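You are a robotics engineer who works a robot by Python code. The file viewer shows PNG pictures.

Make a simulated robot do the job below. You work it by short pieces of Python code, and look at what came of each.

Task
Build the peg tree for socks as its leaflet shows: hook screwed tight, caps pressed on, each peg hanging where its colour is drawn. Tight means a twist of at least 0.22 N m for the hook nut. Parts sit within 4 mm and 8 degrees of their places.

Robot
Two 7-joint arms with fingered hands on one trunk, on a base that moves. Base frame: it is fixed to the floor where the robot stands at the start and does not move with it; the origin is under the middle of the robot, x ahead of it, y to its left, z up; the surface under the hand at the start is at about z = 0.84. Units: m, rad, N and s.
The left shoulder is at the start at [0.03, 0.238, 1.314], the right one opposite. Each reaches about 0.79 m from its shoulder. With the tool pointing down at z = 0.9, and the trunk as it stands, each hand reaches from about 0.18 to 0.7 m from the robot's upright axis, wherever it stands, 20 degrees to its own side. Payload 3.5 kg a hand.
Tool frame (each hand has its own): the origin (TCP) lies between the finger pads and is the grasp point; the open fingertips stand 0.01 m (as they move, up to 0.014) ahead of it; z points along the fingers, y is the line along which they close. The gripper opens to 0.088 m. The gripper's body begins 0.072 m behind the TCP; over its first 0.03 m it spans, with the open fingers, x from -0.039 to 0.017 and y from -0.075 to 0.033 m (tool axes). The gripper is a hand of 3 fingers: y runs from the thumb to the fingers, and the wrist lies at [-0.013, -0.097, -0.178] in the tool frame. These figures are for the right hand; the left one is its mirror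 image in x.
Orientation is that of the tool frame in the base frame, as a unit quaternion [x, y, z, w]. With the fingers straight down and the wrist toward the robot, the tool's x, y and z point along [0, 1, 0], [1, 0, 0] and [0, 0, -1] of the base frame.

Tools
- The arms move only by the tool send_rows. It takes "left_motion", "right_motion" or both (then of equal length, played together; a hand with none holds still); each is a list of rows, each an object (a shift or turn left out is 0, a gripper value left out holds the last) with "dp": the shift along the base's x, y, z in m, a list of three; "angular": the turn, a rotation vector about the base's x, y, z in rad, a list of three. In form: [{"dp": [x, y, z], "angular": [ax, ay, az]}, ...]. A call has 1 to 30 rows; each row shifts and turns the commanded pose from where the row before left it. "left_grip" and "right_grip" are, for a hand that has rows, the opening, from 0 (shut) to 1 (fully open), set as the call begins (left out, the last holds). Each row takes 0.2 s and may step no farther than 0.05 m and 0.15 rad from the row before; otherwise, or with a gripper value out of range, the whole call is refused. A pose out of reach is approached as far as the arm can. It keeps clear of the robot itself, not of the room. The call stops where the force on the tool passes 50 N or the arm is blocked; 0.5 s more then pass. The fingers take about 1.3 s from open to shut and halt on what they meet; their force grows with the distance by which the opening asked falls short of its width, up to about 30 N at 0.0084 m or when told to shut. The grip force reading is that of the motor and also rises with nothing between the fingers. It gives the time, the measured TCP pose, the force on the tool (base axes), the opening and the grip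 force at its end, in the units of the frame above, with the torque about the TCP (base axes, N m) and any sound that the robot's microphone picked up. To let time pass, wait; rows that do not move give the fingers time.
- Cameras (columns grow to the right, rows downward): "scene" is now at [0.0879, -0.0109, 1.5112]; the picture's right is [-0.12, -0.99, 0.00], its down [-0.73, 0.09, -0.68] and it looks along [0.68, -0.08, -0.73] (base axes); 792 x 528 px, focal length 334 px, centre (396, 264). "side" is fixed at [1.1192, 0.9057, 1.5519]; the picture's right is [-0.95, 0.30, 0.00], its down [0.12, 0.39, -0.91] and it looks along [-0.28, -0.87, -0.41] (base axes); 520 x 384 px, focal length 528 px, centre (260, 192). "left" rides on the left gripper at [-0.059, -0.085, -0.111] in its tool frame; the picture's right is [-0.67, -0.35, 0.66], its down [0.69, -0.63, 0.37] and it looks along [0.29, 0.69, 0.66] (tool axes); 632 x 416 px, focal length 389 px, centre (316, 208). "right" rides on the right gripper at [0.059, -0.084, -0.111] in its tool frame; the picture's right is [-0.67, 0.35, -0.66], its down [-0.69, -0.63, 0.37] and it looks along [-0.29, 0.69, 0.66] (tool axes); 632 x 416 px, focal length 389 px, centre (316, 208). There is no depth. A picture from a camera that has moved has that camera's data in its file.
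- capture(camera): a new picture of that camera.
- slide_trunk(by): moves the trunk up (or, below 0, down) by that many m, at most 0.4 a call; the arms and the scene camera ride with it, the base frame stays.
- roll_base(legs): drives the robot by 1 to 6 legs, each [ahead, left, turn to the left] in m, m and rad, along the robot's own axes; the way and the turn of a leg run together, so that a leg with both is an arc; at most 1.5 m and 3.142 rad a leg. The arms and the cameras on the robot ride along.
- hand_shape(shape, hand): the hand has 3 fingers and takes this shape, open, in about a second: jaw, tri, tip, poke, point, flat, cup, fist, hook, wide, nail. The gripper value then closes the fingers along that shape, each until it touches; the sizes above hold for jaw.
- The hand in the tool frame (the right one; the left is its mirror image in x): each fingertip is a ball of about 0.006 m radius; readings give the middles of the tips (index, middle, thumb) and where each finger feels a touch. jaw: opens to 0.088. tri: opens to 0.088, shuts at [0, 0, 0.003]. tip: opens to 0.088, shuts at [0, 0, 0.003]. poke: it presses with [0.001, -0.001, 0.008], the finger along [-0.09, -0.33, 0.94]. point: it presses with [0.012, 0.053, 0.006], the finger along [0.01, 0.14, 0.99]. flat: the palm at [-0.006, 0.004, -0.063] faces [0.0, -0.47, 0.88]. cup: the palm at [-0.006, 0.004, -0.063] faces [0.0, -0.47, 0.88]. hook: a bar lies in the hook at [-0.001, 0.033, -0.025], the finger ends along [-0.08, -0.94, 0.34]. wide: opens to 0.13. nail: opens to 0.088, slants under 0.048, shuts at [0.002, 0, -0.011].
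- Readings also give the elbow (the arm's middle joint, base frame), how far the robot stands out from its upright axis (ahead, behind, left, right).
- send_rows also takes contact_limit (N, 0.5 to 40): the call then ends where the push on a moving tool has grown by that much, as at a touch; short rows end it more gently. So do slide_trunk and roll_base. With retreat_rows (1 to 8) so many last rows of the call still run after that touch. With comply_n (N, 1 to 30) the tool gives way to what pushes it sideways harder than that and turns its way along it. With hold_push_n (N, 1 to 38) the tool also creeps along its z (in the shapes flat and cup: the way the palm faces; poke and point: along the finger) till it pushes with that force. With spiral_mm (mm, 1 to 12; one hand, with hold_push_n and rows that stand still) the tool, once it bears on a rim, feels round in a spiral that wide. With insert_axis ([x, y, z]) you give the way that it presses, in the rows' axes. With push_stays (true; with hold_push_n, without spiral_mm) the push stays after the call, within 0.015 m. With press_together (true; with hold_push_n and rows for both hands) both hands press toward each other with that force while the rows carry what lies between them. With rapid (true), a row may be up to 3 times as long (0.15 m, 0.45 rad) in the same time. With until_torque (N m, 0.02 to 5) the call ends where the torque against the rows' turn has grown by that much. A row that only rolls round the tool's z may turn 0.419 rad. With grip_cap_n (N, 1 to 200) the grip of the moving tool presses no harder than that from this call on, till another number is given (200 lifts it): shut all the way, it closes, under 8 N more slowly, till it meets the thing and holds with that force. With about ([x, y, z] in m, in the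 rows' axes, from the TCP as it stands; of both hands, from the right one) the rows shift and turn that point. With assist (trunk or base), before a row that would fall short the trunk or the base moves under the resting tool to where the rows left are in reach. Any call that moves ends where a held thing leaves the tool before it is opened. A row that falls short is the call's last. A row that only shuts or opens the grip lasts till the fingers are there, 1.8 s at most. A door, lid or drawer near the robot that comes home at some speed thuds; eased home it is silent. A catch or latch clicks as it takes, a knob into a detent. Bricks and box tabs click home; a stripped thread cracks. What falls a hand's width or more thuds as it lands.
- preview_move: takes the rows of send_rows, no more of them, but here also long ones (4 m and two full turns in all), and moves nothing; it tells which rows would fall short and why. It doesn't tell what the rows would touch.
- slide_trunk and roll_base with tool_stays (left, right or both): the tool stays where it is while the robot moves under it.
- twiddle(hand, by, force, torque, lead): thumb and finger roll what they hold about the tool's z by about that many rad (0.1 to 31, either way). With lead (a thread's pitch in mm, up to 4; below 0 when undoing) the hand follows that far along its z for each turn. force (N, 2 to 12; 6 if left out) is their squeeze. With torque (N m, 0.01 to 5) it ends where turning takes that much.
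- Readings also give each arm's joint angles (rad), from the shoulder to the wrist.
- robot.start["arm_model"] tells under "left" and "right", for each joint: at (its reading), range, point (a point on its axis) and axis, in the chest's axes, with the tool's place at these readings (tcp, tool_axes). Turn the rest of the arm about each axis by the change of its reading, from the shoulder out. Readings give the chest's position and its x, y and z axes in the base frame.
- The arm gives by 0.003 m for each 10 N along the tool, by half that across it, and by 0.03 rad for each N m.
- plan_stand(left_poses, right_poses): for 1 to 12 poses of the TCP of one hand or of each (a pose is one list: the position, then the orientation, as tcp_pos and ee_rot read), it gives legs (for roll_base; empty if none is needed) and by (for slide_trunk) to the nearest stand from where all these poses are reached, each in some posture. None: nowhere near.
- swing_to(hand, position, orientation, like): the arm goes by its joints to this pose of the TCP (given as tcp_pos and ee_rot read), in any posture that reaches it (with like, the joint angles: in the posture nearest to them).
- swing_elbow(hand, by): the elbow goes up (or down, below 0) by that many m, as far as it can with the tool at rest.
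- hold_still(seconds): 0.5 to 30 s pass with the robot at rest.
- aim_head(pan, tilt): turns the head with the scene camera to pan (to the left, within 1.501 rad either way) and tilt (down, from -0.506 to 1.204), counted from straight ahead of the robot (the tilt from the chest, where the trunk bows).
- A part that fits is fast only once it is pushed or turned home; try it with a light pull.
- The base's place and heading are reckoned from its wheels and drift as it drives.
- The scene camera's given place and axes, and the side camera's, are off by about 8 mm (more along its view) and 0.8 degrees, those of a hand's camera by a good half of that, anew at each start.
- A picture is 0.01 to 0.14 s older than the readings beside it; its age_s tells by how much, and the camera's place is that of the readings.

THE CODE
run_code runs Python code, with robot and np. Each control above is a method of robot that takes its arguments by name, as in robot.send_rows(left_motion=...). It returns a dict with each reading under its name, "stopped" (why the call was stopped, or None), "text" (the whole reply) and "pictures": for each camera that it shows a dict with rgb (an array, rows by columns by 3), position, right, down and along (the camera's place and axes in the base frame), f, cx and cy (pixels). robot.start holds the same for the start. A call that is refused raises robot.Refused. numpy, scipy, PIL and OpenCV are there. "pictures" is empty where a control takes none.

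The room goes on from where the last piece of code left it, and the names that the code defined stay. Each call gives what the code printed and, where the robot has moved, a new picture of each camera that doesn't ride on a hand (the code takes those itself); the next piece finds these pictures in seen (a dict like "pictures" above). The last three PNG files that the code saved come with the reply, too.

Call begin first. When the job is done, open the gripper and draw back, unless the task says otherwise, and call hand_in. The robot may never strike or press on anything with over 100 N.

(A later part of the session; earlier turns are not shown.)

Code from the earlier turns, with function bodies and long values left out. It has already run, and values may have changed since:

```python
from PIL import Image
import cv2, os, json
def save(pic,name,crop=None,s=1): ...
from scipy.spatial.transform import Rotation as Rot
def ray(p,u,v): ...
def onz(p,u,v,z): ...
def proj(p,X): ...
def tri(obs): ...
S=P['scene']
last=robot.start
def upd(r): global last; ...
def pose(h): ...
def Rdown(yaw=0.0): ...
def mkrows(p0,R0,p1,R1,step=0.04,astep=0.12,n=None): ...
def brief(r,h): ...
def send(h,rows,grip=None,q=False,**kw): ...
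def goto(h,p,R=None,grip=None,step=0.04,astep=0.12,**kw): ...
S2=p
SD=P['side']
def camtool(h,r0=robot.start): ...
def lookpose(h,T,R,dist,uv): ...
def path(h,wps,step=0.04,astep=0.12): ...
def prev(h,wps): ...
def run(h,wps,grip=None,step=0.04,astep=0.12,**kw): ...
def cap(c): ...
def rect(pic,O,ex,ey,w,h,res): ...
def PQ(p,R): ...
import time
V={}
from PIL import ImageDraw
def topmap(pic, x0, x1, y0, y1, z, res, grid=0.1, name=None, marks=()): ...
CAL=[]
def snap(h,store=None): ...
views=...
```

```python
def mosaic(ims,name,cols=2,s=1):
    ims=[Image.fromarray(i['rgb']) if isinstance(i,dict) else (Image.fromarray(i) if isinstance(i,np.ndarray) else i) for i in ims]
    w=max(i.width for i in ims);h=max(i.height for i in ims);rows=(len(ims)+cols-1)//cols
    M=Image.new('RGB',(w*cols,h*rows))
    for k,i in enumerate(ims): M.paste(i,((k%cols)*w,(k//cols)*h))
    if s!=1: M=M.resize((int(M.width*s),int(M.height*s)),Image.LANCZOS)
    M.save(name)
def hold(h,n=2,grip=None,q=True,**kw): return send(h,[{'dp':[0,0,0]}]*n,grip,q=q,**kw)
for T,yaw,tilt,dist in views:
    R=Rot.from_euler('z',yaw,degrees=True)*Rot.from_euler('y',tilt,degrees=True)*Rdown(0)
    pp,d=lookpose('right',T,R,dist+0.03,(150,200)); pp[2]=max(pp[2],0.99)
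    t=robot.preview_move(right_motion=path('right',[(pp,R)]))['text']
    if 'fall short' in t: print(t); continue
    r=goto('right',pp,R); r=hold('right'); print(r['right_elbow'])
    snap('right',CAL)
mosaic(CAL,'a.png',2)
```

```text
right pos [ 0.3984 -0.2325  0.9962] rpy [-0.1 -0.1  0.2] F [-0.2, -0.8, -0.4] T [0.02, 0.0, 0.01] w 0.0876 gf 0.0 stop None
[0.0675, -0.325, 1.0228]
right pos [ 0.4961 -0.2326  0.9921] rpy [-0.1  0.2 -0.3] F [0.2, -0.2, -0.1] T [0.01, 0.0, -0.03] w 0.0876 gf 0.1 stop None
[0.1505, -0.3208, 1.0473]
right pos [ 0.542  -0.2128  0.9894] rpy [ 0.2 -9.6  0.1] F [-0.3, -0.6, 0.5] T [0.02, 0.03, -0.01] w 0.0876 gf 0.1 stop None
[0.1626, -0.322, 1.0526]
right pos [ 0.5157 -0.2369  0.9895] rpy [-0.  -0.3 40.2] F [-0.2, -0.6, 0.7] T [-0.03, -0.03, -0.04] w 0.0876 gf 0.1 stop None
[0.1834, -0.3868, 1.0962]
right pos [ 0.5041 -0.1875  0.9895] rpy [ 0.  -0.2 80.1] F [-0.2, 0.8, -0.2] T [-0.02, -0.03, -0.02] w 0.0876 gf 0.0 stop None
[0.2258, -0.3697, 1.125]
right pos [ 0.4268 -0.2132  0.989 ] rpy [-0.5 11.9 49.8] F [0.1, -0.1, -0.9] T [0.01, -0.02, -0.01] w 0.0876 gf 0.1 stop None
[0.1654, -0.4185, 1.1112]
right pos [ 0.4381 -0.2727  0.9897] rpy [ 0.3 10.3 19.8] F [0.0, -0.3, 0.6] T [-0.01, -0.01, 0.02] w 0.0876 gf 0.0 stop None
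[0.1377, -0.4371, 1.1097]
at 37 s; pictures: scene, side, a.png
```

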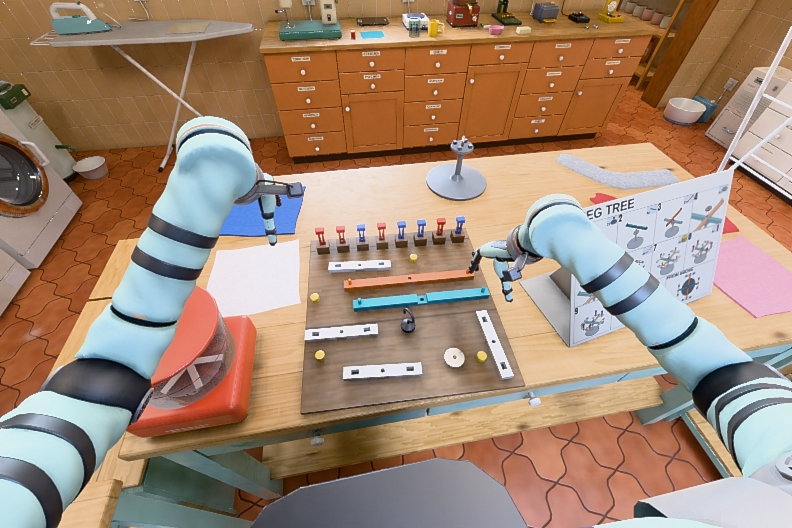

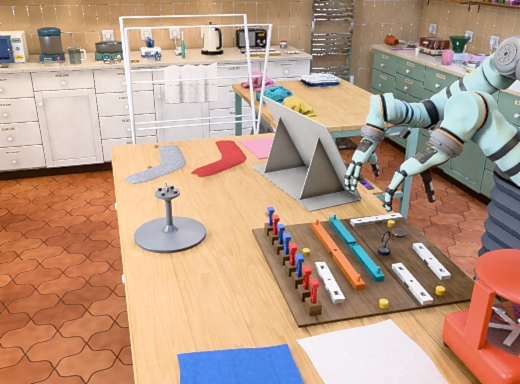

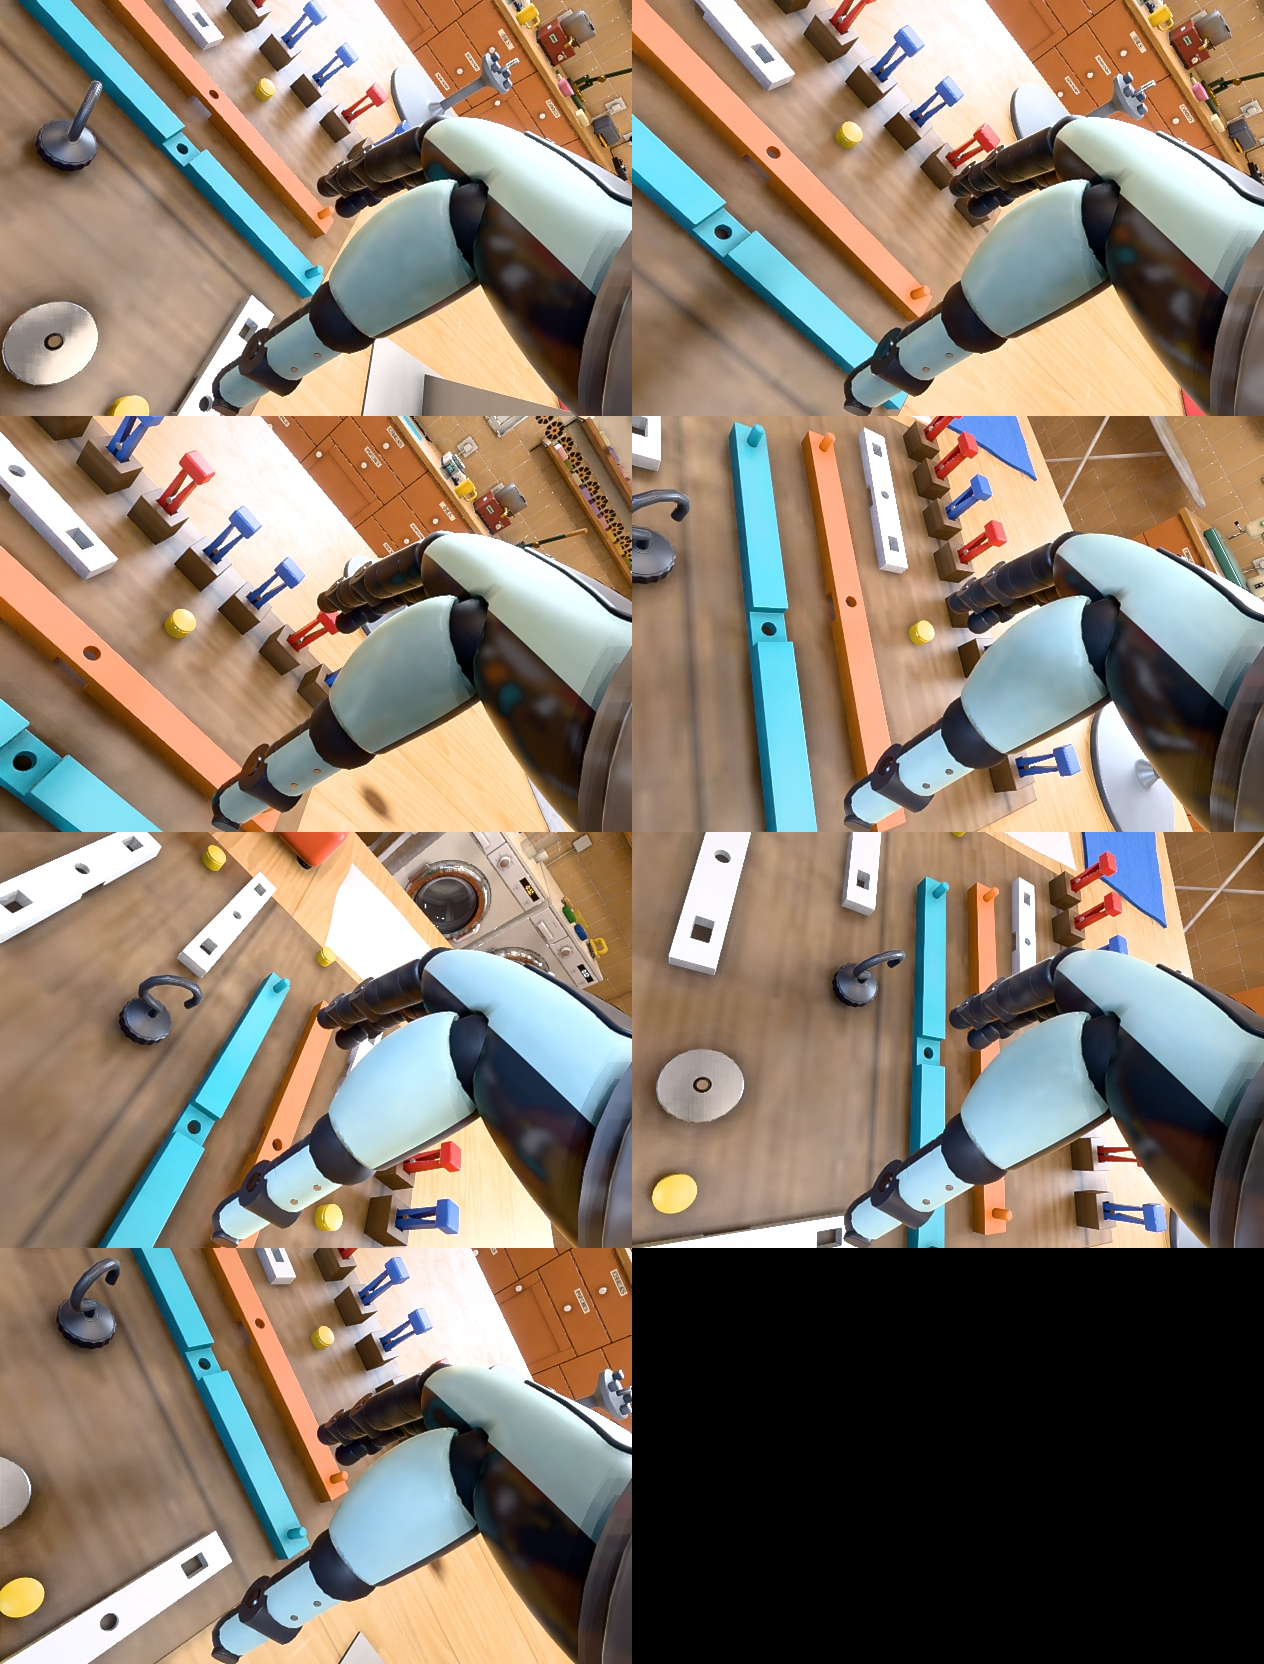

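```python
from scipy.optimize import least_squares
from scipy import ndimage as ndi
def blob(pic,u,v,r=14,s=4,show=None):
    img=pic['rgb'];M=np.float32([[1/s,0,u-r+0.5/s-0.5],[0,1/s,v-r+0.5/s-0.5]])
    c=cv2.warpAffine(img,M,(2*r*s,2*r*s),flags=cv2.INTER_CUBIC|cv2.WARP_INVERSE_MAP,borderMode=cv2.BORDER_REPLICATE)
    g=c.max(2); t,_=cv2.threshold(g,0,255,cv2.THRESH_OTSU); m=ndi.binary_fill_holes(g<t)
    lab,nn=ndi.label(m); idx=ndi.distance_transform_edt(lab==0,return_indices=True)[1][:,r*s,r*s]; m=lab==lab[idx[0],idx[1]]
    cy,cx=ndi.center_of_mass(m)
    if show is not None:
        c=c.copy(); c[m^ndi.binary_erosion(m)]=(255,0,255); show.append(c)
    return u-r+(cx+0.5)/s, v-r+(cy+0.5)/s
F={'TH':{0:(182,148),1:(91,232),2:(24,345),3:(136,213),4:(194,295),5:(296,220),6:(204,116)},
'OH':{0:(213,94),1:(141,152),2:(92,237),3:(219,185),4:(277,312),6:(260,75)},
'WH':{0:(54,341),5:(70,252)},
'FH':{4:(82,36),5:(90,24)},'FS':{4:(13,71),5:(71,99)},'LS':{4:(208,114),5:(230,45)}}
sh=[];obs=[]
for k,o in F.items():
    ob=[(i,*blob(CAL[i],u,v,r=16 if k in('FS','WH') or i==2 else 11,show=sh)) for i,(u,v) in o.items()]
    obs.append(ob); print(k,tri([(CAL[i],u,v) for i,u,v in ob]))
mosaic(sh,'a.png',7)
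for c in CAL:
    R=Rot.from_quat(c['q']); print(R.inv().apply(c['position']-c['tcp']),R.inv().apply(c['along']))
```

```text
TH (array([ 0.5123, -0.159 ,  0.8608]), [array([-1.8,  1.5]), array([-4.7,  3.2]), array([-5.7,  6.4]), array([0.6, 0.8]), array([6.2, 1.7]), array([4.5, 1.4]), array([-0.8, -1.2])])
OH (array([ 0.5708, -0.1441,  0.871 ]), [array([-0.3,  0.9]), array([-2.7,  2.5]), array([-2.6,  4.4]), array([1.1, 0.3]), array([5.9, 1. ]), array([ 0.1, -1.5])])
WH (array([ 0.3589, -0.1869,  0.8793]), [array([-0.7,  6.2]), array([ 5.3, -3.4])])
FH (array([ 0.3579, -0.0431,  0.8663]), [array([ 0.8, -0.3]), array([-0.5,  0.7])])
FS (array([ 0.3506, -0.0954,  0.8647]), [array([ 1.6, -0.5]), array([-0.8,  1.2])])
LS (array([ 0.4527, -0.0241,  0.8645]), [array([ 0.7, -0.4]), array([-0.5,  0.6])])
[ 0.0583 -0.0834 -0.1115] [-0.2837  0.6954  0.6603]
[ 0.0593 -0.0852 -0.112 ] [-0.2826  0.696   0.6599]
[ 0.0582 -0.0859 -0.1111] [-0.2846  0.6942  0.6611]
[ 0.0589 -0.0831 -0.1105] [-0.2865  0.6945  0.6599]
[ 0.0587 -0.0851 -0.1117] [-0.2845  0.694   0.6614]
[ 0.0583 -0.0838 -0.112 ] [-0.2859  0.6934  0.6615]
[ 0.0566 -0.0847 -0.112 ] [-0.2842  0.6942  0.6614]
at 37 s; pictures: a.png
```

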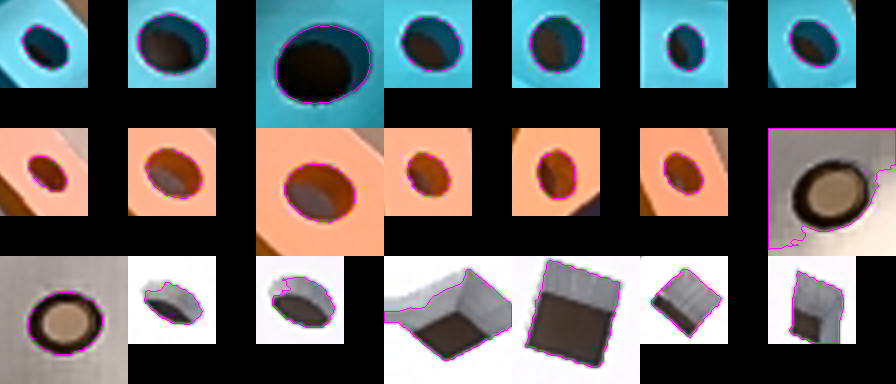

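```python
HM=np.zeros((416,632),np.uint8)+255
cv2.fillPoly(HM,[np.array([(305,180),(360,140),(425,105),(500,115),(632,190),(632,416),(560,416),(480,290),(380,350),(310,385),(250,416),(200,416),(205,370),(300,295),(330,235),(325,215)])],0)
def feats(pics,mask):
    sift=cv2.SIFT_create(contrastThreshold=0.015)
    out=[]
    for p in pics:
        g=cv2.cvtColor(p['rgb'],cv2.COLOR_RGB2GRAY)
        kp,de=sift.detectAndCompute(g,mask); out.append((np.array([k.pt for k in kp])+0.25,de))
    return out
def pairs(pics,ft,thr=9):
    bf=cv2.BFMatcher();res=[]
    for i in range(len(pics)):
        for j in range(i+1,len(pics)):
            for m,n2 in bf.knnMatch(ft[i][1],ft[j][1],k=2):
                if m.distance<0.7*n2.distance:
                    a=ft[i][0][m.queryIdx];b=ft[j][0][m.trainIdx]
                    X,e=tri([(pics[i],*a),(pics[j],*b)])
                    if np.abs(e).max()<thr and (X-pics[i]['position'])@pics[i]['along']>0.1: res.append([(i,*a),(j,*b)])
    return res
def corr(pic,x):
    A=np.array([pic['right'],pic['down'],pic['along']]).T
    A=Rot.from_matrix(A).as_matrix()
    A2=A@Rot.from_rotvec(x[3:6]).as_matrix()
    q=dict(pic); q['position']=pic['position']+A@x[:3]; q['right'],q['down'],q['along']=A2.T
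    if len(x)>6: q['f']=pic['f']*(1+x[6])
    return q
def tri_res(pics,ob):
    A=np.zeros((3,3));b=np.zeros(3)
    for i,u,v in ob:
        o,d=ray(pics[i],u,v);M=np.eye(3)-np.outer(d,d);A+=M;b+=M@o
    X=np.linalg.solve(A,b)
    return np.concatenate([proj(pics[i],X)-[u,v] for i,u,v in ob])
ft=feats(CAL,HM); prs=pairs(CAL,ft); print(len(prs))
good=[obs[0],obs[1]]
def fres(x):
    ps=[corr(c,x) for c in CAL]
    return np.concatenate([tri_res(ps,o)*2 for o in good]+[tri_res(ps,o) for o in prs])
s=least_squares(fres,np.zeros(6),loss='soft_l1',f_scale=0.5,x_scale=0.001)
print(s.x,np.median(np.abs(s.fun)),np.sqrt(np.diag(np.linalg.inv(s.jac.T@s.jac)))*0.5)
ps=[corr(c,s.x) for c in CAL]
for o in good: print(tri([(ps[i],u,v) for i,u,v in o]))
s7=least_squares(fres,np.r_[s.x,0],loss='soft_l1',f_scale=0.5,x_scale=0.001);print(s7.x,np.median(np.abs(s7.fun)))
```

```text
570
[-0.0006  0.0054 -0.0014 -0.0008  0.0025 -0.0065] 0.24542424163584542 [0.0005 0.0004 0.0003 0.0009 0.0008 0.0006]
(array([ 0.5127, -0.163 ,  0.8545]), [array([-0.3,  0.9]), array([-0.4, -0.4]), array([-0.3, -0.2]), array([-0.3,  0.2]), array([-0.2, -0.3]), array([0.8, 0.6]), array([ 0.2, -0.8])])
(array([ 0.5733, -0.147 ,  0.8628]), [array([-0. ,  0.7]), array([-0.1, -0.1]), array([ 0. , -0.2]), array([-0. ,  0.2]), array([ 0.1, -0.2]), array([ 0.3, -0.6])])
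[-0.0043  0.0075 -0.0078  0.0061  0.0094 -0.0084  0.0268] 0.26447879843439637
at 37 s; pictures: none, as the robot has not moved
```

```python
XC={'right':s.x.copy(),'left':np.zeros(6)}
def snapc(h): 
    raw=snap(h); RAW[h].append(raw); return corr(raw,XC[h])
RAW={'right':list(CAL),'left':[]}
a=topmap(ps[3],0.48,0.68,-0.26,0.05,0.8628,0.0003,grid=0.02)
b=topmap(ps[5],0.30,0.52,-0.31,0.0,0.858,0.0003,grid=0.02)
a.save('a.png');b.save('b.png')
def crop(pic,X,r=40,s=6):
    u,v=proj(pic,X); M=np.float32([[1/s,0,u-r+0.5/s-0.5],[0,1/s,v-r+0.5/s-0.5]])
    return cv2.warpAffine(pic['rgb'],M,(2*r*s,2*r*s),flags=cv2.INTER_CUBIC|cv2.WARP_INVERSE_MAP)
def sidemap(pic,X,w,zlo,zhi,res,grid=0.01,az=None):
    # vertical plane through X facing the camera
    X=np.asarray(X,float); d=X-pic['position']; d[2]=0; d/=np.linalg.norm(d)
    if az is not None: d=np.array([np.cos(az),np.sin(az),0])
    e=np.array([d[1],-d[0],0]); O=X-e*w/2; O[2]=zhi
    im=Image.fromarray(rect(pic,O,e,np.array([0,0,-1.]),w,zhi-zlo,res));dr=ImageDraw.Draw(im,'RGBA')
    if grid:
        for z in np.arange(np.ceil(zlo/grid)*grid,zhi,grid):
            dr.line([(0,(zhi-z)/res),(im.width,(zhi-z)/res)],fill=(0,255,0,90));dr.text((2,(zhi-z)/res),'%.3f'%z,fill=(0,0,0,255))
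        for k in range(-int(w/2/grid),int(w/2/grid)+1):
            dr.line([((w/2+k*grid)/res,0),((w/2+k*grid)/res,im.height)],fill=(0,255,0,90) if k else (255,0,255,140))
    return im
mosaic([crop(ps[i],[0.447,-0.115,0.875],55,4) for i in (0,4,5,6)]+[crop(ps[2],[0.715,-0.10,0.885],55,4),crop(ps[4],[0.70,-0.27,0.885],55,4)],'c.png',3)
```

```text
at 37 s; pictures: a.png, b.png, c.png
```

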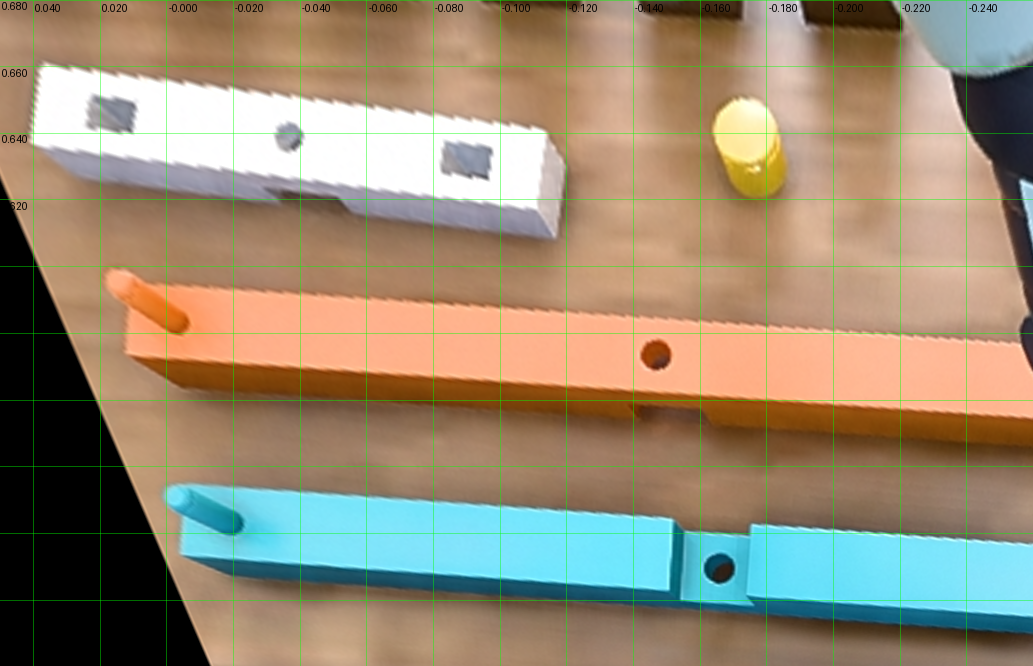

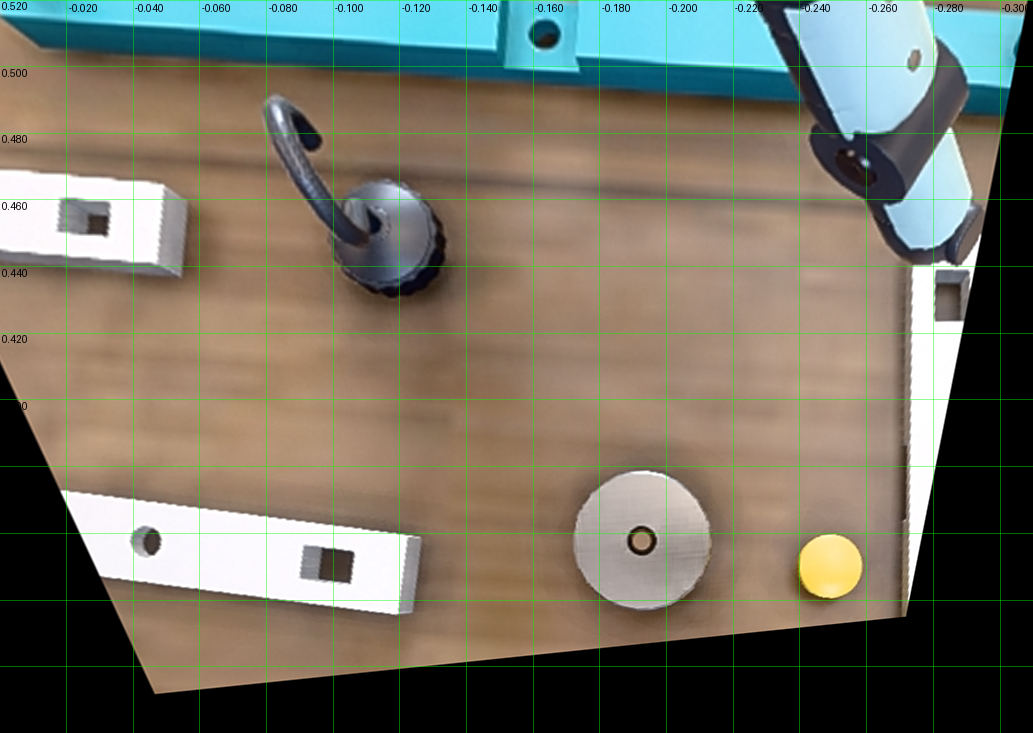

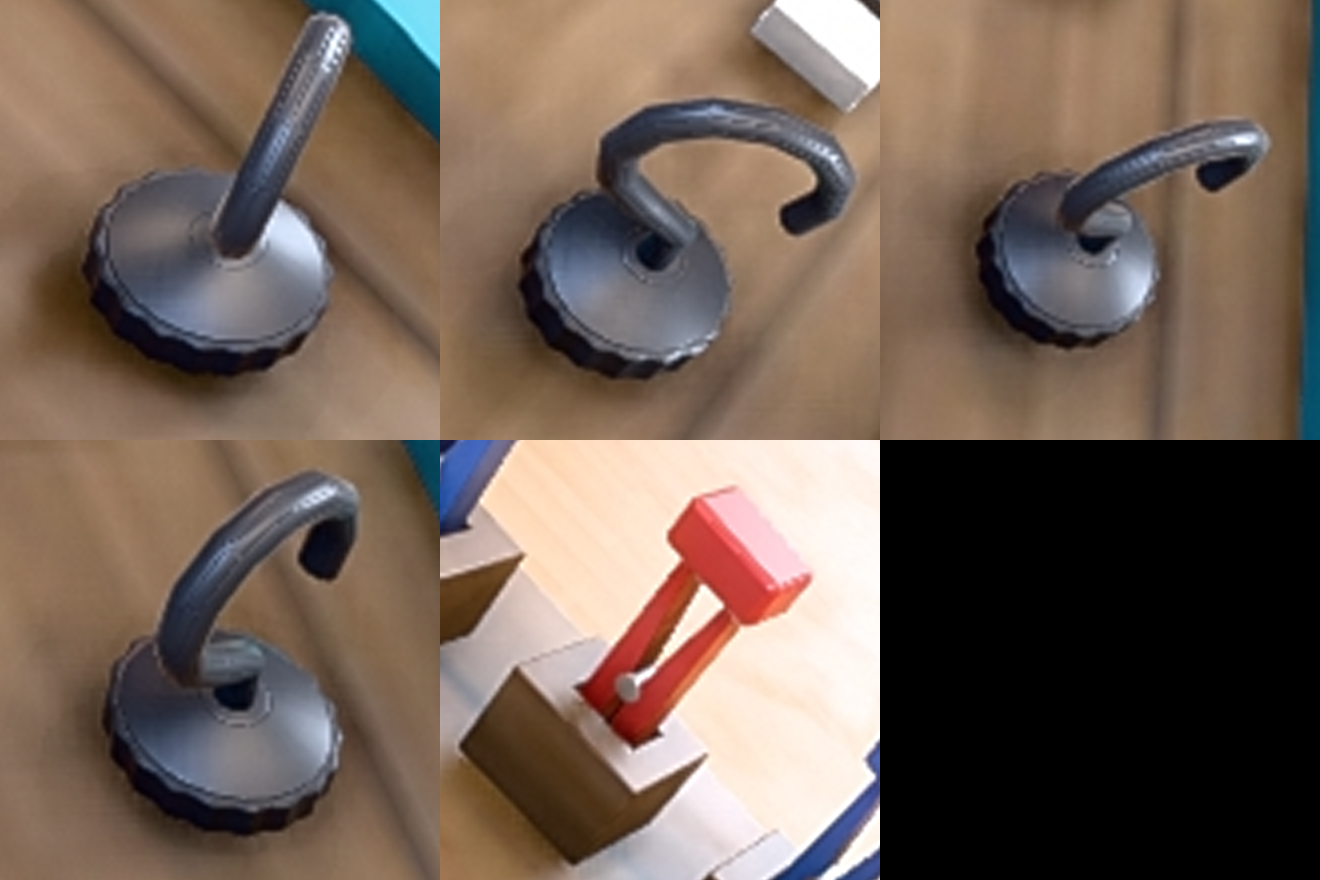

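```python
UP=np.array([0,0,1.])
def seg(a,b,ns,step=0.003,trim=0.001):
    a=np.array(a,float);b=np.array(b,float);L=np.linalg.norm(b-a);t=(b-a)/L
    n=max(2,int(L/step)); s_=np.linspace(trim,L-trim,n)
    return [(a+t*x,t,np.array(ns[0],float),np.array(ns[-1],float),0) for x in s_]
def box(l,w,z0,z1,c=(0,0),bottom=True,vert=True,step=0.003,gap=0):
    out=[];cs=[(l/2,w/2),(-l/2,w/2),(-l/2,-w/2),(l/2,-w/2)];ns=[(0,1,0),(-1,0,0),(0,-1,0),(1,0,0)]
    for k in range(4):
        a=np.add(cs[k],c);b=np.add(cs[(k+1)%4],c)
        out+=seg([*a,z1],[*b,z1],[UP,ns[k]],step)
        if bottom: out+=[e for e in seg([*a,z0],[*b,z0],[ns[k],-UP],step) if abs(e[0][0])>=gap]
        if vert: out+=seg([*b,z0],[*b,z1],[ns[k],ns[(k+1)%4]],step)
    return out
def circ(r,z,c=(0,0),n=24,side=False):
    out=[]
    for a in np.linspace(0,2*np.pi,n,endpoint=False):
        nn=np.array([np.cos(a),np.sin(a),0]); out.append((np.array([c[0],c[1],z])+r*nn,np.array([-nn[1],nn[0],0]),nn if side else UP,nn if side else UP,0))
    return out
def sil(r,z0,z1,c=(0,0),n=5):
    return [(np.array([c[0],c[1],z]),UP,UP,UP,sg*r) for z in np.linspace(z0,z1,n) for sg in(1,-1)]
def pack(m): return tuple(np.array([e[k] for e in m],float) for k in range(5))
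def Rof(x): return Rot.from_euler('z',x[5])*Rot.from_euler('xy',x[3:5])
def mpts(M,x,pic):
    R=Rof(x);X=R.apply(M[0])+x[:3];T=R.apply(M[1]);v=pic['position']-X
    vis=((R.apply(M[2])*v).sum(1)>0)|((R.apply(M[3])*v).sum(1)>0)|(M[4]!=0)
    sdir=np.cross(T,v);sdir/=np.linalg.norm(sdir,axis=1)[:,None]+1e-12
    X=X+sdir*M[4][:,None]
    return X,T,vis&((-v@pic['along'])>0.03)
def fit(M,x0,pics,free=(0,1,5),rng=(6,4,3,2,1.5),masks=None,minG=6,prior=None):
    x=np.array(x0,float);free=list(free)
    ims=[cv2.GaussianBlur(p['rgb'].astype(np.float32),(0,0),0.6) for p in pics]
    for rg in rng:
        data=[]
        for k,(p,im) in enumerate(zip(pics,ims)):
            X,T,vis=mpts(M,x,p);uv=proj(p,X);t2=proj(p,X+T*1e-4)-uv;t2/=np.linalg.norm(t2,axis=1)[:,None]+1e-12;nr=np.stack([-t2[:,1],t2[:,0]],1)
            H,W=im.shape[:2]; ok=vis&(uv[:,0]>3)&(uv[:,0]<W-3)&(uv[:,1]>3)&(uv[:,1]<H-3)
            mk=p.get('mask') if masks is None else masks[k]
            if mk is not None: ok&=mk[np.clip(uv[:,1].astype(int),0,H-1),np.clip(uv[:,0].astype(int),0,W-1)]>0
            idx=np.where(ok)[0]
            if len(idx)==0: continue
            ss=np.arange(-rg-0.5,rg+0.51,0.25);pr=0
            for o in(-1,0,1):
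                q=uv[idx,None]+ss[None,:,None]*nr[idx,None]+o*t2[idx,None]-0.5
                pr=pr+cv2.remap(im,q[...,0].astype(np.float32),q[...,1].astype(np.float32),cv2.INTER_CUBIC,borderMode=cv2.BORDER_REPLICATE)/3
            g=np.linalg.norm(pr[:,4:]-pr[:,:-4],axis=2);s2=ss[2:-2]
            gw=np.sqrt(g)*np.exp(-0.5*(s2/rg)**2*1.0)[None]
            pk=np.zeros_like(g,bool);pk[:,1:-1]=(g[:,1:-1]>=g[:,2:])&(g[:,1:-1]>=g[:,:-2])
            j=np.argmax(gw*pk,1);gg=g[np.arange(len(idx)),j];good=(gg>minG)&pk[np.arange(len(idx)),j]
            data.append((p,idx[good],(uv[idx]+s2[j][:,None]*nr[idx])[good],nr[idx][good],np.minimum(1,gg[good]/30)))
        def res(y):
            xx=x.copy();xx[free]=y
            r=[((proj(p,mpts(M,xx,p)[0][i])-e)*nr).sum(1)*w for p,i,e,nr,w in data]
            r.append((y-np.array(x0)[free])*np.array([30,30,30,2,2,2])[free]*(1 if prior is None else prior))
            return np.concatenate(r)
        so=least_squares(res,x[free],loss='cauchy',f_scale=max(0.5,rg/4),x_scale=np.array([.001,.001,.001,.02,.02,.02])[free]);x[free]=so.x
    return x,(len(so.fun),round(float(np.median(np.abs(so.fun))),2))
def over(pic,items,r=None,size=480,center=None):
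    pts=[]
    for M,x in items:
        X,T,vis=mpts(M,np.array(x,float),pic);pts.append(proj(pic,X[vis]))
    A=np.concatenate(pts); H,W=pic['rgb'].shape[:2]
    B=A[(A[:,0]>0)&(A[:,0]<W)&(A[:,1]>0)&(A[:,1]<H)]
    if len(B)==0: B=A
    c=(B.min(0)+B.max(0))/2 if center is None else proj(pic,center)
    if r is None: r=max(20,(B.max(0)-B.min(0)).max()/2+8)
    s=size/(2*r);Mx=np.float32([[1/s,0,c[0]-r+0.5/s-0.5],[0,1/s,c[1]-r+0.5/s-0.5]])
    im=cv2.warpAffine(pic['rgb'],Mx,(size,size),flags=cv2.INTER_CUBIC|cv2.WARP_INVERSE_MAP)
    for k,a in enumerate(pts):
        for q in (a-c+r)*s:
            if np.abs(q).max()<5000: cv2.circle(im,(int(q[0]),int(q[1])),1,[(255,0,255),(0,255,0),(255,255,0),(0,0,255)][k%4],-1)
    return im
def Wmodel(l=0.16,w=0.024,h=0.012,sx=0.056,sl=0.0152,sw=0.0106,r=0.0043):  # origin: middle of the top face
    m=box(l,w,-h,0,gap=0.014)+circ(r,0,n=16)
    for sg in(1,-1): m+=box(sl,sw,0,0,c=(sg*sx,0),bottom=False,vert=False,step=0.002)
    return pack(m)
WM=Wmodel()
for p_ in ps: p_['mask']=HM
xw={}
ims=[]
for k,x0,vs in [('W1',[0.3578,-0.0437,0.858,0,0,np.radians(82.4)],(4,5)),('W2',[0.46,0.03,0.858,0,0,np.radians(86)],(4,5)),('W3',[0.642,-0.035,0.858,0,0,np.radians(83)],(1,2,3,5)),('W4',[0.375,-0.285,0.858,0,0,0],(0,5,6))]:
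    x,q=fit(WM,x0,[ps[i] for i in vs],free=(0,1,2,5)); xw[k]=x; print(k,x,np.degrees(x[5]),q)
    ims.append(over(ps[vs[-1] if k=='W4' else vs[-2]],[(WM,x)],size=600))
mosaic(ims,'a.png',2)
```

```text
W1 [ 0.3578 -0.042   0.8563  0.      0.      1.4431] 82.68526605112481 (286, 0.24)
W2 [0.4609 0.0328 0.856  0.     0.     1.4815] 84.88192288374854 (318, 0.27)
W3 [ 0.6465 -0.0296  0.855   0.      0.      1.4409] 82.5547088835032 (645, 0.25)
W4 [ 0.3766 -0.2862  0.855   0.      0.     -0.0131] -0.7493529303965154 (240, 0.3)
at 37 s; pictures: a.png
```

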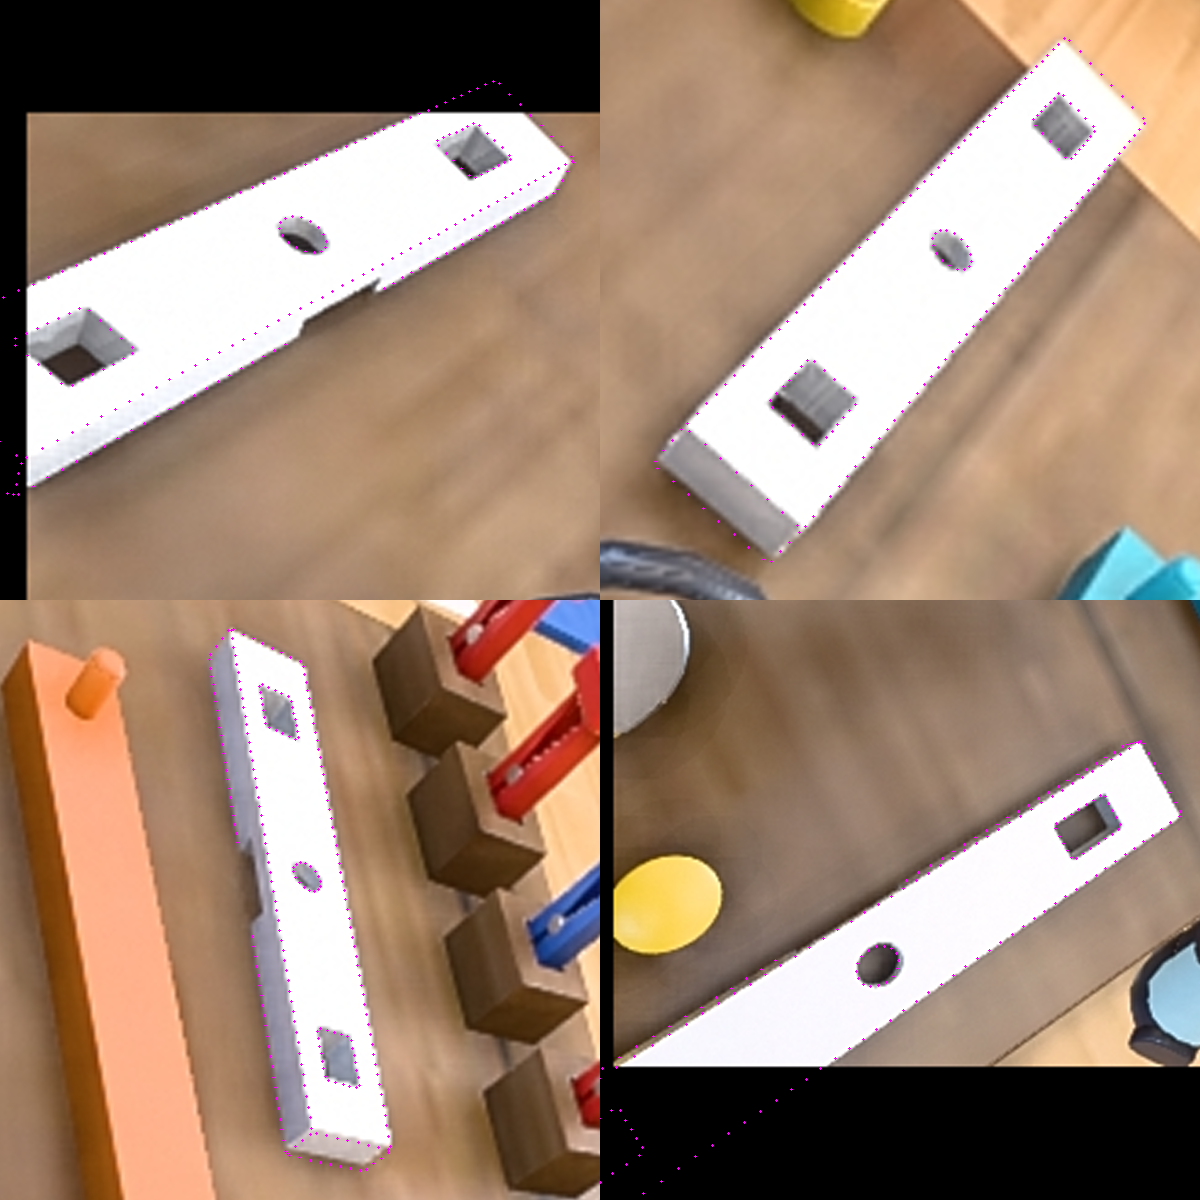

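```python
def Lmodel(teal,l=0.33,w=0.022,h=0.016,px=0.15,pr=0.0035,ph=0.016):
    m=[e for e in box(l,w,-h,0,gap=0.014 if not teal else 0,step=0.004) if not(teal and abs(e[0][0])<0.013 and e[0][2]==0)]
    m+=circ(0.0045,-h/2 if teal else 0,n=16)
    for sg in(1,-1): m+=sil(pr,0.002,ph-0.003,c=(sg*px,0),n=4)
    if teal:
        for sg in(1,-1): m+=seg([sg*0.0115,-w/2,0],[sg*0.0115,w/2,0],[UP])
    return pack(m)
TM=Lmodel(True);OM=Lmodel(False)
xt,q=fit(TM,[0.5127,-0.163,0.862,0,0,np.radians(86)],ps,free=(0,1,2,5));print(xt,np.degrees(xt[5]),q)
xo,q=fit(OM,[0.5733,-0.147,0.862,0,0,np.radians(86)],ps,free=(0,1,2,5));print(xo,np.degrees(xo[5]),q)
def Cmodel(r=0.0098,h=0.014): return pack(circ(r,0,n=28)+circ(r,-h,n=28,side=True)+sil(r,-h+0.002,-0.002,n=4))
KM=Cmodel(); xk={}
for k,x0,vs in [('K1',[0.42,0.078,0.859],(4,)),('K2',[0.57,0.085,0.859],(4,)),('K3',[0.643,-0.173,0.859],(0,1,2,3,4,6)),('K4',[0.350,-0.249,0.859],(0,5,6))]:
    if k=='K1': x0=onz(ps[4],214,24,0.859)
    if k=='K2': x0=onz(ps[4],326,123,0.859)
    x,q=fit(KM,[*x0,0,0,0],[ps[i] for i in vs],free=(0,1,2) if len(vs)>1 else (0,1));xk[k]=x;print(k,x,q)
WaM=pack(circ(0.022,0,n=40)+circ(0.0045,0,n=16))
xwa,q=fit(WaM,[0.357,-0.192,0.849,0,0,0],[ps[i] for i in(0,5,6)],free=(0,1,2));print(xwa,q)
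ims=[over(ps[3],[(TM,xt),(OM,xo)],r=60,center=[0.55,-0.03,0.86]),over(ps[6],[(TM,xt),(OM,xo)],r=60,center=[0.53,-0.3,0.86]),over(ps[2],[(KM,xk['K3'])]),over(ps[4],[(KM,xk['K3'])]),over(ps[4],[(KM,xk['K1'])]),over(ps[0],[(WaM,xwa)])]
mosaic(ims,'a.png',3)
lid=pack(circ(0.085,0,n=60))
xl=[0.44,0.33,1.03,0,0,0]
mosaic([over(S,[(lid,xl)],r=110),over(SD,[(lid,xl)],r=90),over(V['b'],[(lid,xl)],r=110)],'b.png',3)
```

```text
[ 0.5132 -0.1629  0.862   0.      0.      1.4997] 85.92477103968238 (1216, 0.42)
[ 0.5733 -0.147   0.8631  0.      0.      1.5034] 86.14118584075301 (1102, 0.25)
K1 [0.4149 0.078  0.859  0.     0.     0.    ] (50, 0.23)
K2 [0.5649 0.0843 0.859  0.     0.     0.    ] (52, 0.22)
K3 [ 0.6434 -0.1726  0.8602  0.      0.      0.    ] (266, 0.3)
K4 [ 0.3507 -0.2502  0.8465  0.      0.      0.    ] (82, 0.27)
[ 0.3589 -0.1903  0.8405  0.      0.      0.    ] (95, 0.25)
at 37 s; pictures: a.png, b.png
```

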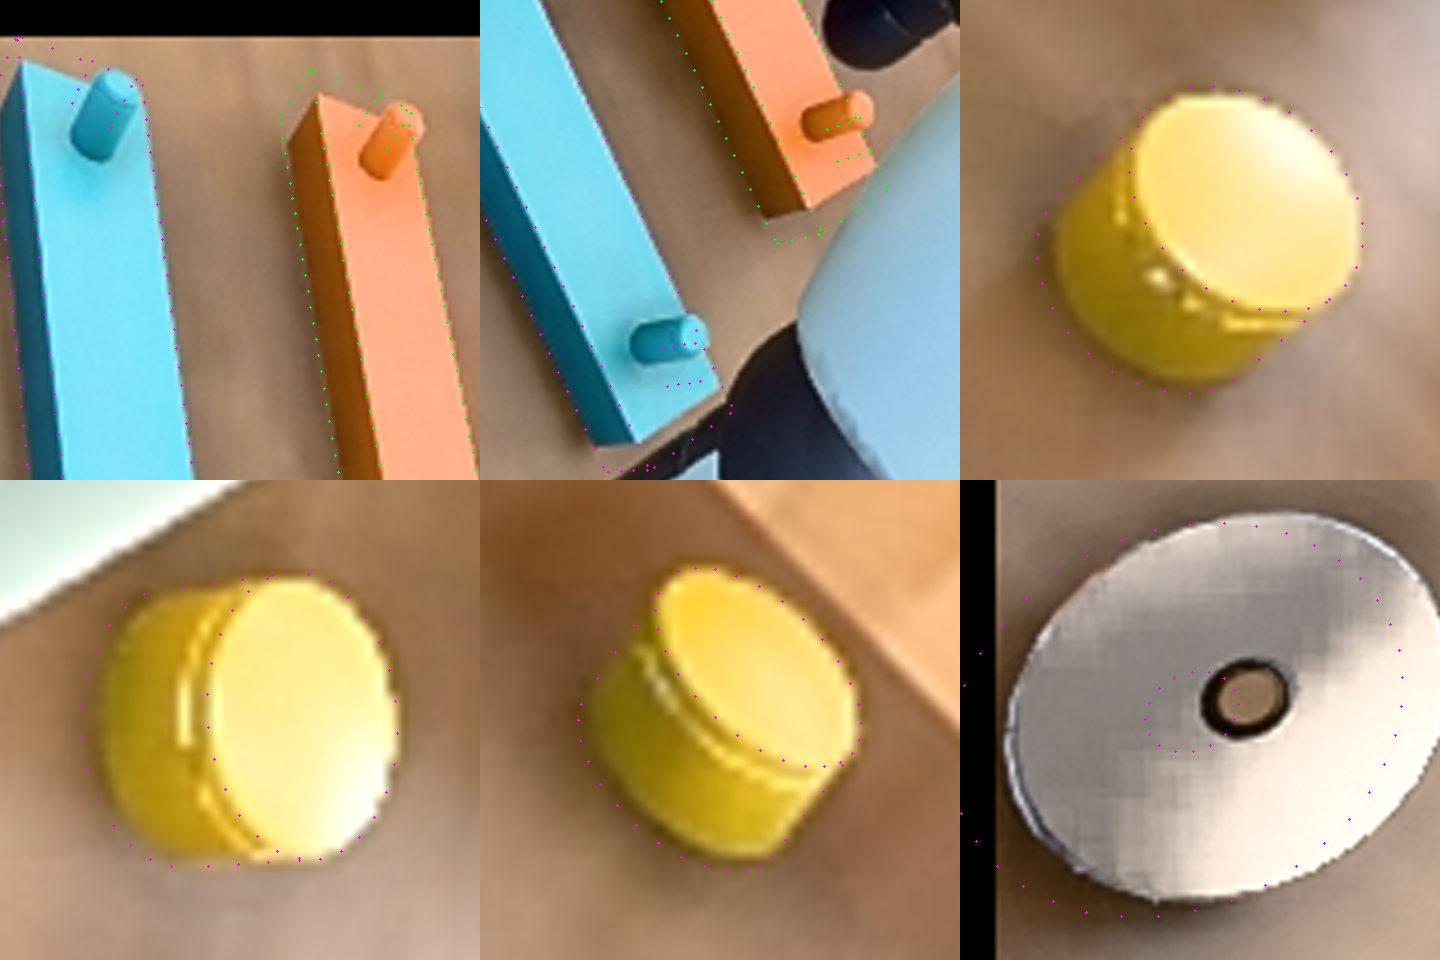

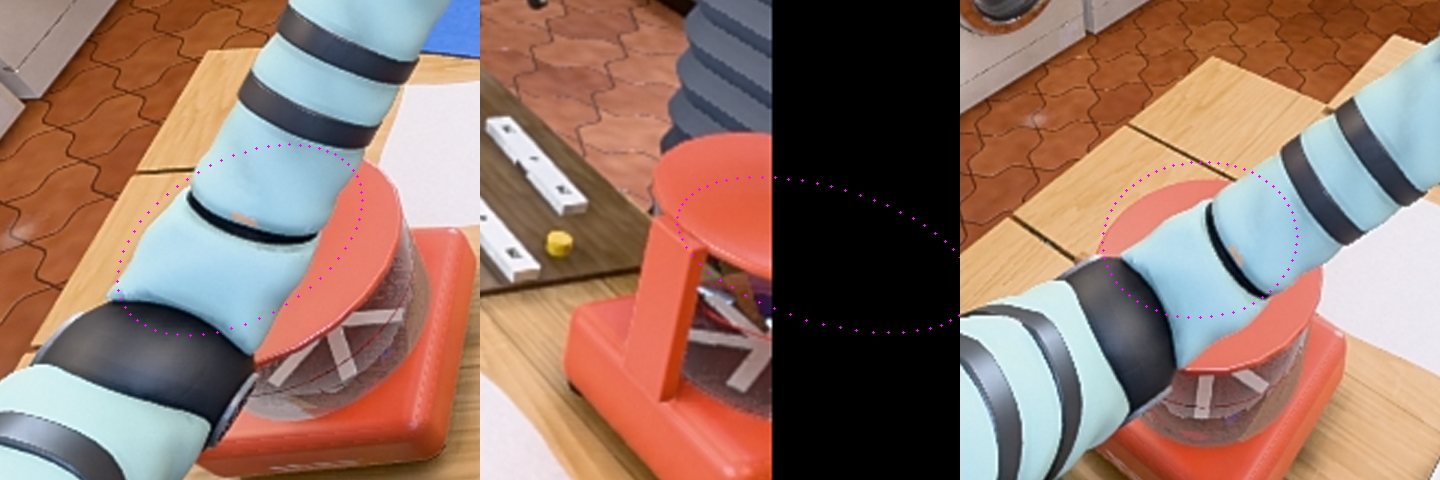

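```python
def score(M,x,pics,free):
    x,q=fit(M,x,pics,free=free,rng=(3,2))
    tot=[]
    for p in pics:
        im=cv2.GaussianBlur(p['rgb'].astype(np.float32),(0,0),0.6)
        X,T,vis=mpts(M,x,p);uv=proj(p,X);t2=proj(p,X+T*1e-4)-uv;t2/=np.linalg.norm(t2,axis=1)[:,None]+1e-12;nr=np.stack([-t2[:,1],t2[:,0]],1)
        H,W=im.shape[:2];ok=vis&(uv[:,0]>3)&(uv[:,0]<W-3)&(uv[:,1]>3)&(uv[:,1]<H-3)
        if p.get('mask') is not None: ok&=p['mask'][np.clip(uv[:,1].astype(int),0,H-1),np.clip(uv[:,0].astype(int),0,W-1)]>0
        if not ok.any(): continue
        f=lambda q: cv2.remap(im,q[None,:,0].astype(np.float32),q[None,:,1].astype(np.float32),cv2.INTER_CUBIC)[0]
        tot.append(np.linalg.norm(f(uv[ok]+0.5*nr[ok]-0.5)-f(uv[ok]-0.5*nr[ok]-0.5),axis=1))
    return np.mean(np.concatenate(tot)),x
def dims(builder,d0,x,pics,free,steps=(0.002,0.001,0.0005,0.00025)):
    d=dict(d0);best,x=score(builder(**d),x,pics,free)
    for st in steps:
        for k in d:
            for sg in(1,-1):
                while True:
                    e=dict(d);e[k]+=sg*st
                    if e[k]<=0.0005: break
                    sc,x2=score(builder(**e),x,pics,free)
                    if sc>best+1e-3: best,d,x=sc,e,x2
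                    else: break
    return {k:round(v,5) for k,v in d.items()},x,best
t0=time.time()
print(dims(lambda **k:Lmodel(False,**k),dict(l=0.318,w=0.022,h=0.016,px=0.144,pr=0.0037),xo,ps,(0,1,2,5),steps=(0.001,0.0004)))
print(dims(lambda **k:Lmodel(True,**k),dict(l=0.318,w=0.022,h=0.016,px=0.144,pr=0.0037),xt,ps,(0,1,2,5),steps=(0.001,0.0004)))
print(dims(Wmodel,dict(l=0.16,w=0.024,h=0.011,sx=0.056,sl=0.0152,sw=0.0106,r=0.0043),xw['W3'],[ps[i] for i in(1,2,3,5)],(0,1,2,5),steps=(0.001,0.0004)))
print(dims(Cmodel,dict(r=0.0095,h=0.013),xk['K3'],[ps[i] for i in(0,1,2,3,4,6)],(0,1,2),steps=(0.001,0.0004)))
print(tri([(ps[0],54.5,341.3),(ps[5],70.3,252.6)]))
xl,q=fit(lid,[0.42,0.31,1.045,0,0,0],[S,SD,V['b']],free=(0,1,2),rng=(8,6,4,3));print(xl,q)
mosaic([over(S,[(lid,xl)],r=110),over(SD,[(lid,xl)],r=90),over(V['b'],[(lid,xl)],r=110)],'b.png',3)
print(time.time()-t0)
```

```text
({'l': 0.317, 'w': 0.022, 'h': 0.015, 'px': 0.144, 'pr': 0.0037}, array([ 0.5732, -0.147 ,  0.8631,  0.    ,  0.    ,  1.5036]), np.float32(60.574375))
({'l': 0.32, 'w': 0.022, 'h': 0.015, 'px': 0.1446, 'pr': 0.0037}, array([ 0.513 , -0.163 ,  0.8624,  0.    ,  0.    ,  1.4996]), np.float32(70.16398))
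({'l': 0.1578, 'w': 0.0246, 'h': 0.011, 'sx': 0.0556, 'sl': 0.0152, 'sw': 0.0102, 'r': 0.0043}, array([ 0.6445, -0.0312,  0.8568,  0.    ,  0.    ,  1.4431]), np.float32(85.41917))
({'r': 0.0095, 'h': 0.0116}, array([ 0.6432, -0.1728,  0.8604,  0.    ,  0.    ,  0.    ]), np.float32(55.526512))
(array([ 0.358 , -0.1927,  0.8642]), [array([-0.2,  1.4]), array([ 1.2, -0.7])])
[0.4262 0.3019 1.0495 0.     0.     0.    ] (91, 0.72)
25.062434434890747
at 37 s; pictures: b.png
```

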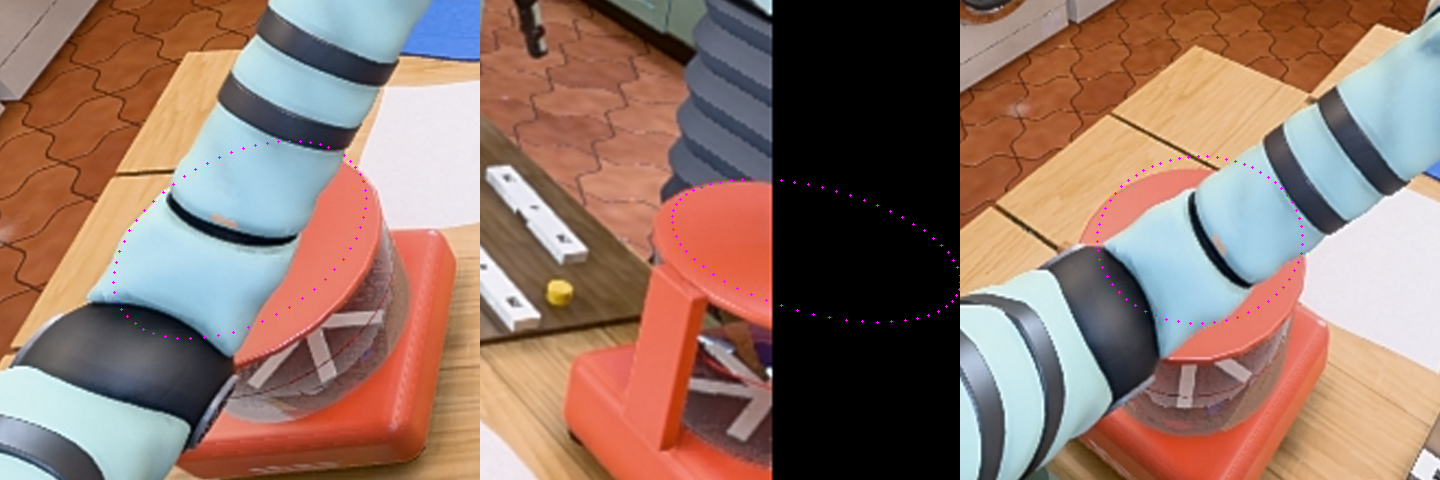

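```python
WM=Wmodel(l=0.159,w=0.0243,h=0.0105,sx=0.056,sl=0.0152,sw=0.0103)
TM=Lmodel(True,l=0.318,h=0.015,px=0.144,pr=0.0037);OM=Lmodel(False,l=0.318,h=0.015,px=0.144,pr=0.0037)
KM=Cmodel(r=0.0095,h=0.012)
def Rt(yaw,tilt=0,roll=0): return Rot.from_euler('z',yaw,degrees=True)*Rot.from_euler('y',tilt,degrees=True)*Rot.from_euler('x',roll,degrees=True)*Rdown(0)
def safe_goto(h,p,R=None,**kw):
    if R is None: R=pose(h)[1]
    t=prev_q(h,[(p,R)])
    if 'fall short' in t: print(t); raise RuntimeError('not in reach')
    return goto(h,p,R,**kw)
def prev_q(h,wps):
    p0,R0=pose(h); rows=[]
    for p,R in wps:
        if R is None: R=R0
        rows+=mkrows(p0,R0,p,R,n=1); p0,R0=np.asarray(p,float),R
    return robot.preview_move(**{h+'_motion':rows})['text']
def look(h):
    hold(h,1); p=snapc(h); p['mask']=HM if h=='right' else HM[:,::-1]; return p
safe_goto('right',[0.345,-0.25,0.99],Rt(75,0))
safe_goto('right',[0.345,-0.27,0.93],Rt(75,-10))
pA=look('right')
save(pA,'a.png',None,2)
```

```text
right pos [ 0.3451 -0.2539  0.9916] rpy [-0.1  0.2 75.1] F [0.5, -0.3, 0.8] T [0.0, -0.05, 0.02] w 0.0876 gf 0.1 stop None
right pos [ 0.3445 -0.2695  0.9306] rpy [  0.2 -10.4  74.6] F [0.1, 1.0, 0.2] T [0.02, 0.0, 0.02] w 0.0876 gf 0.0 stop None
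at 41 s; pictures: scene, side, a.png
```

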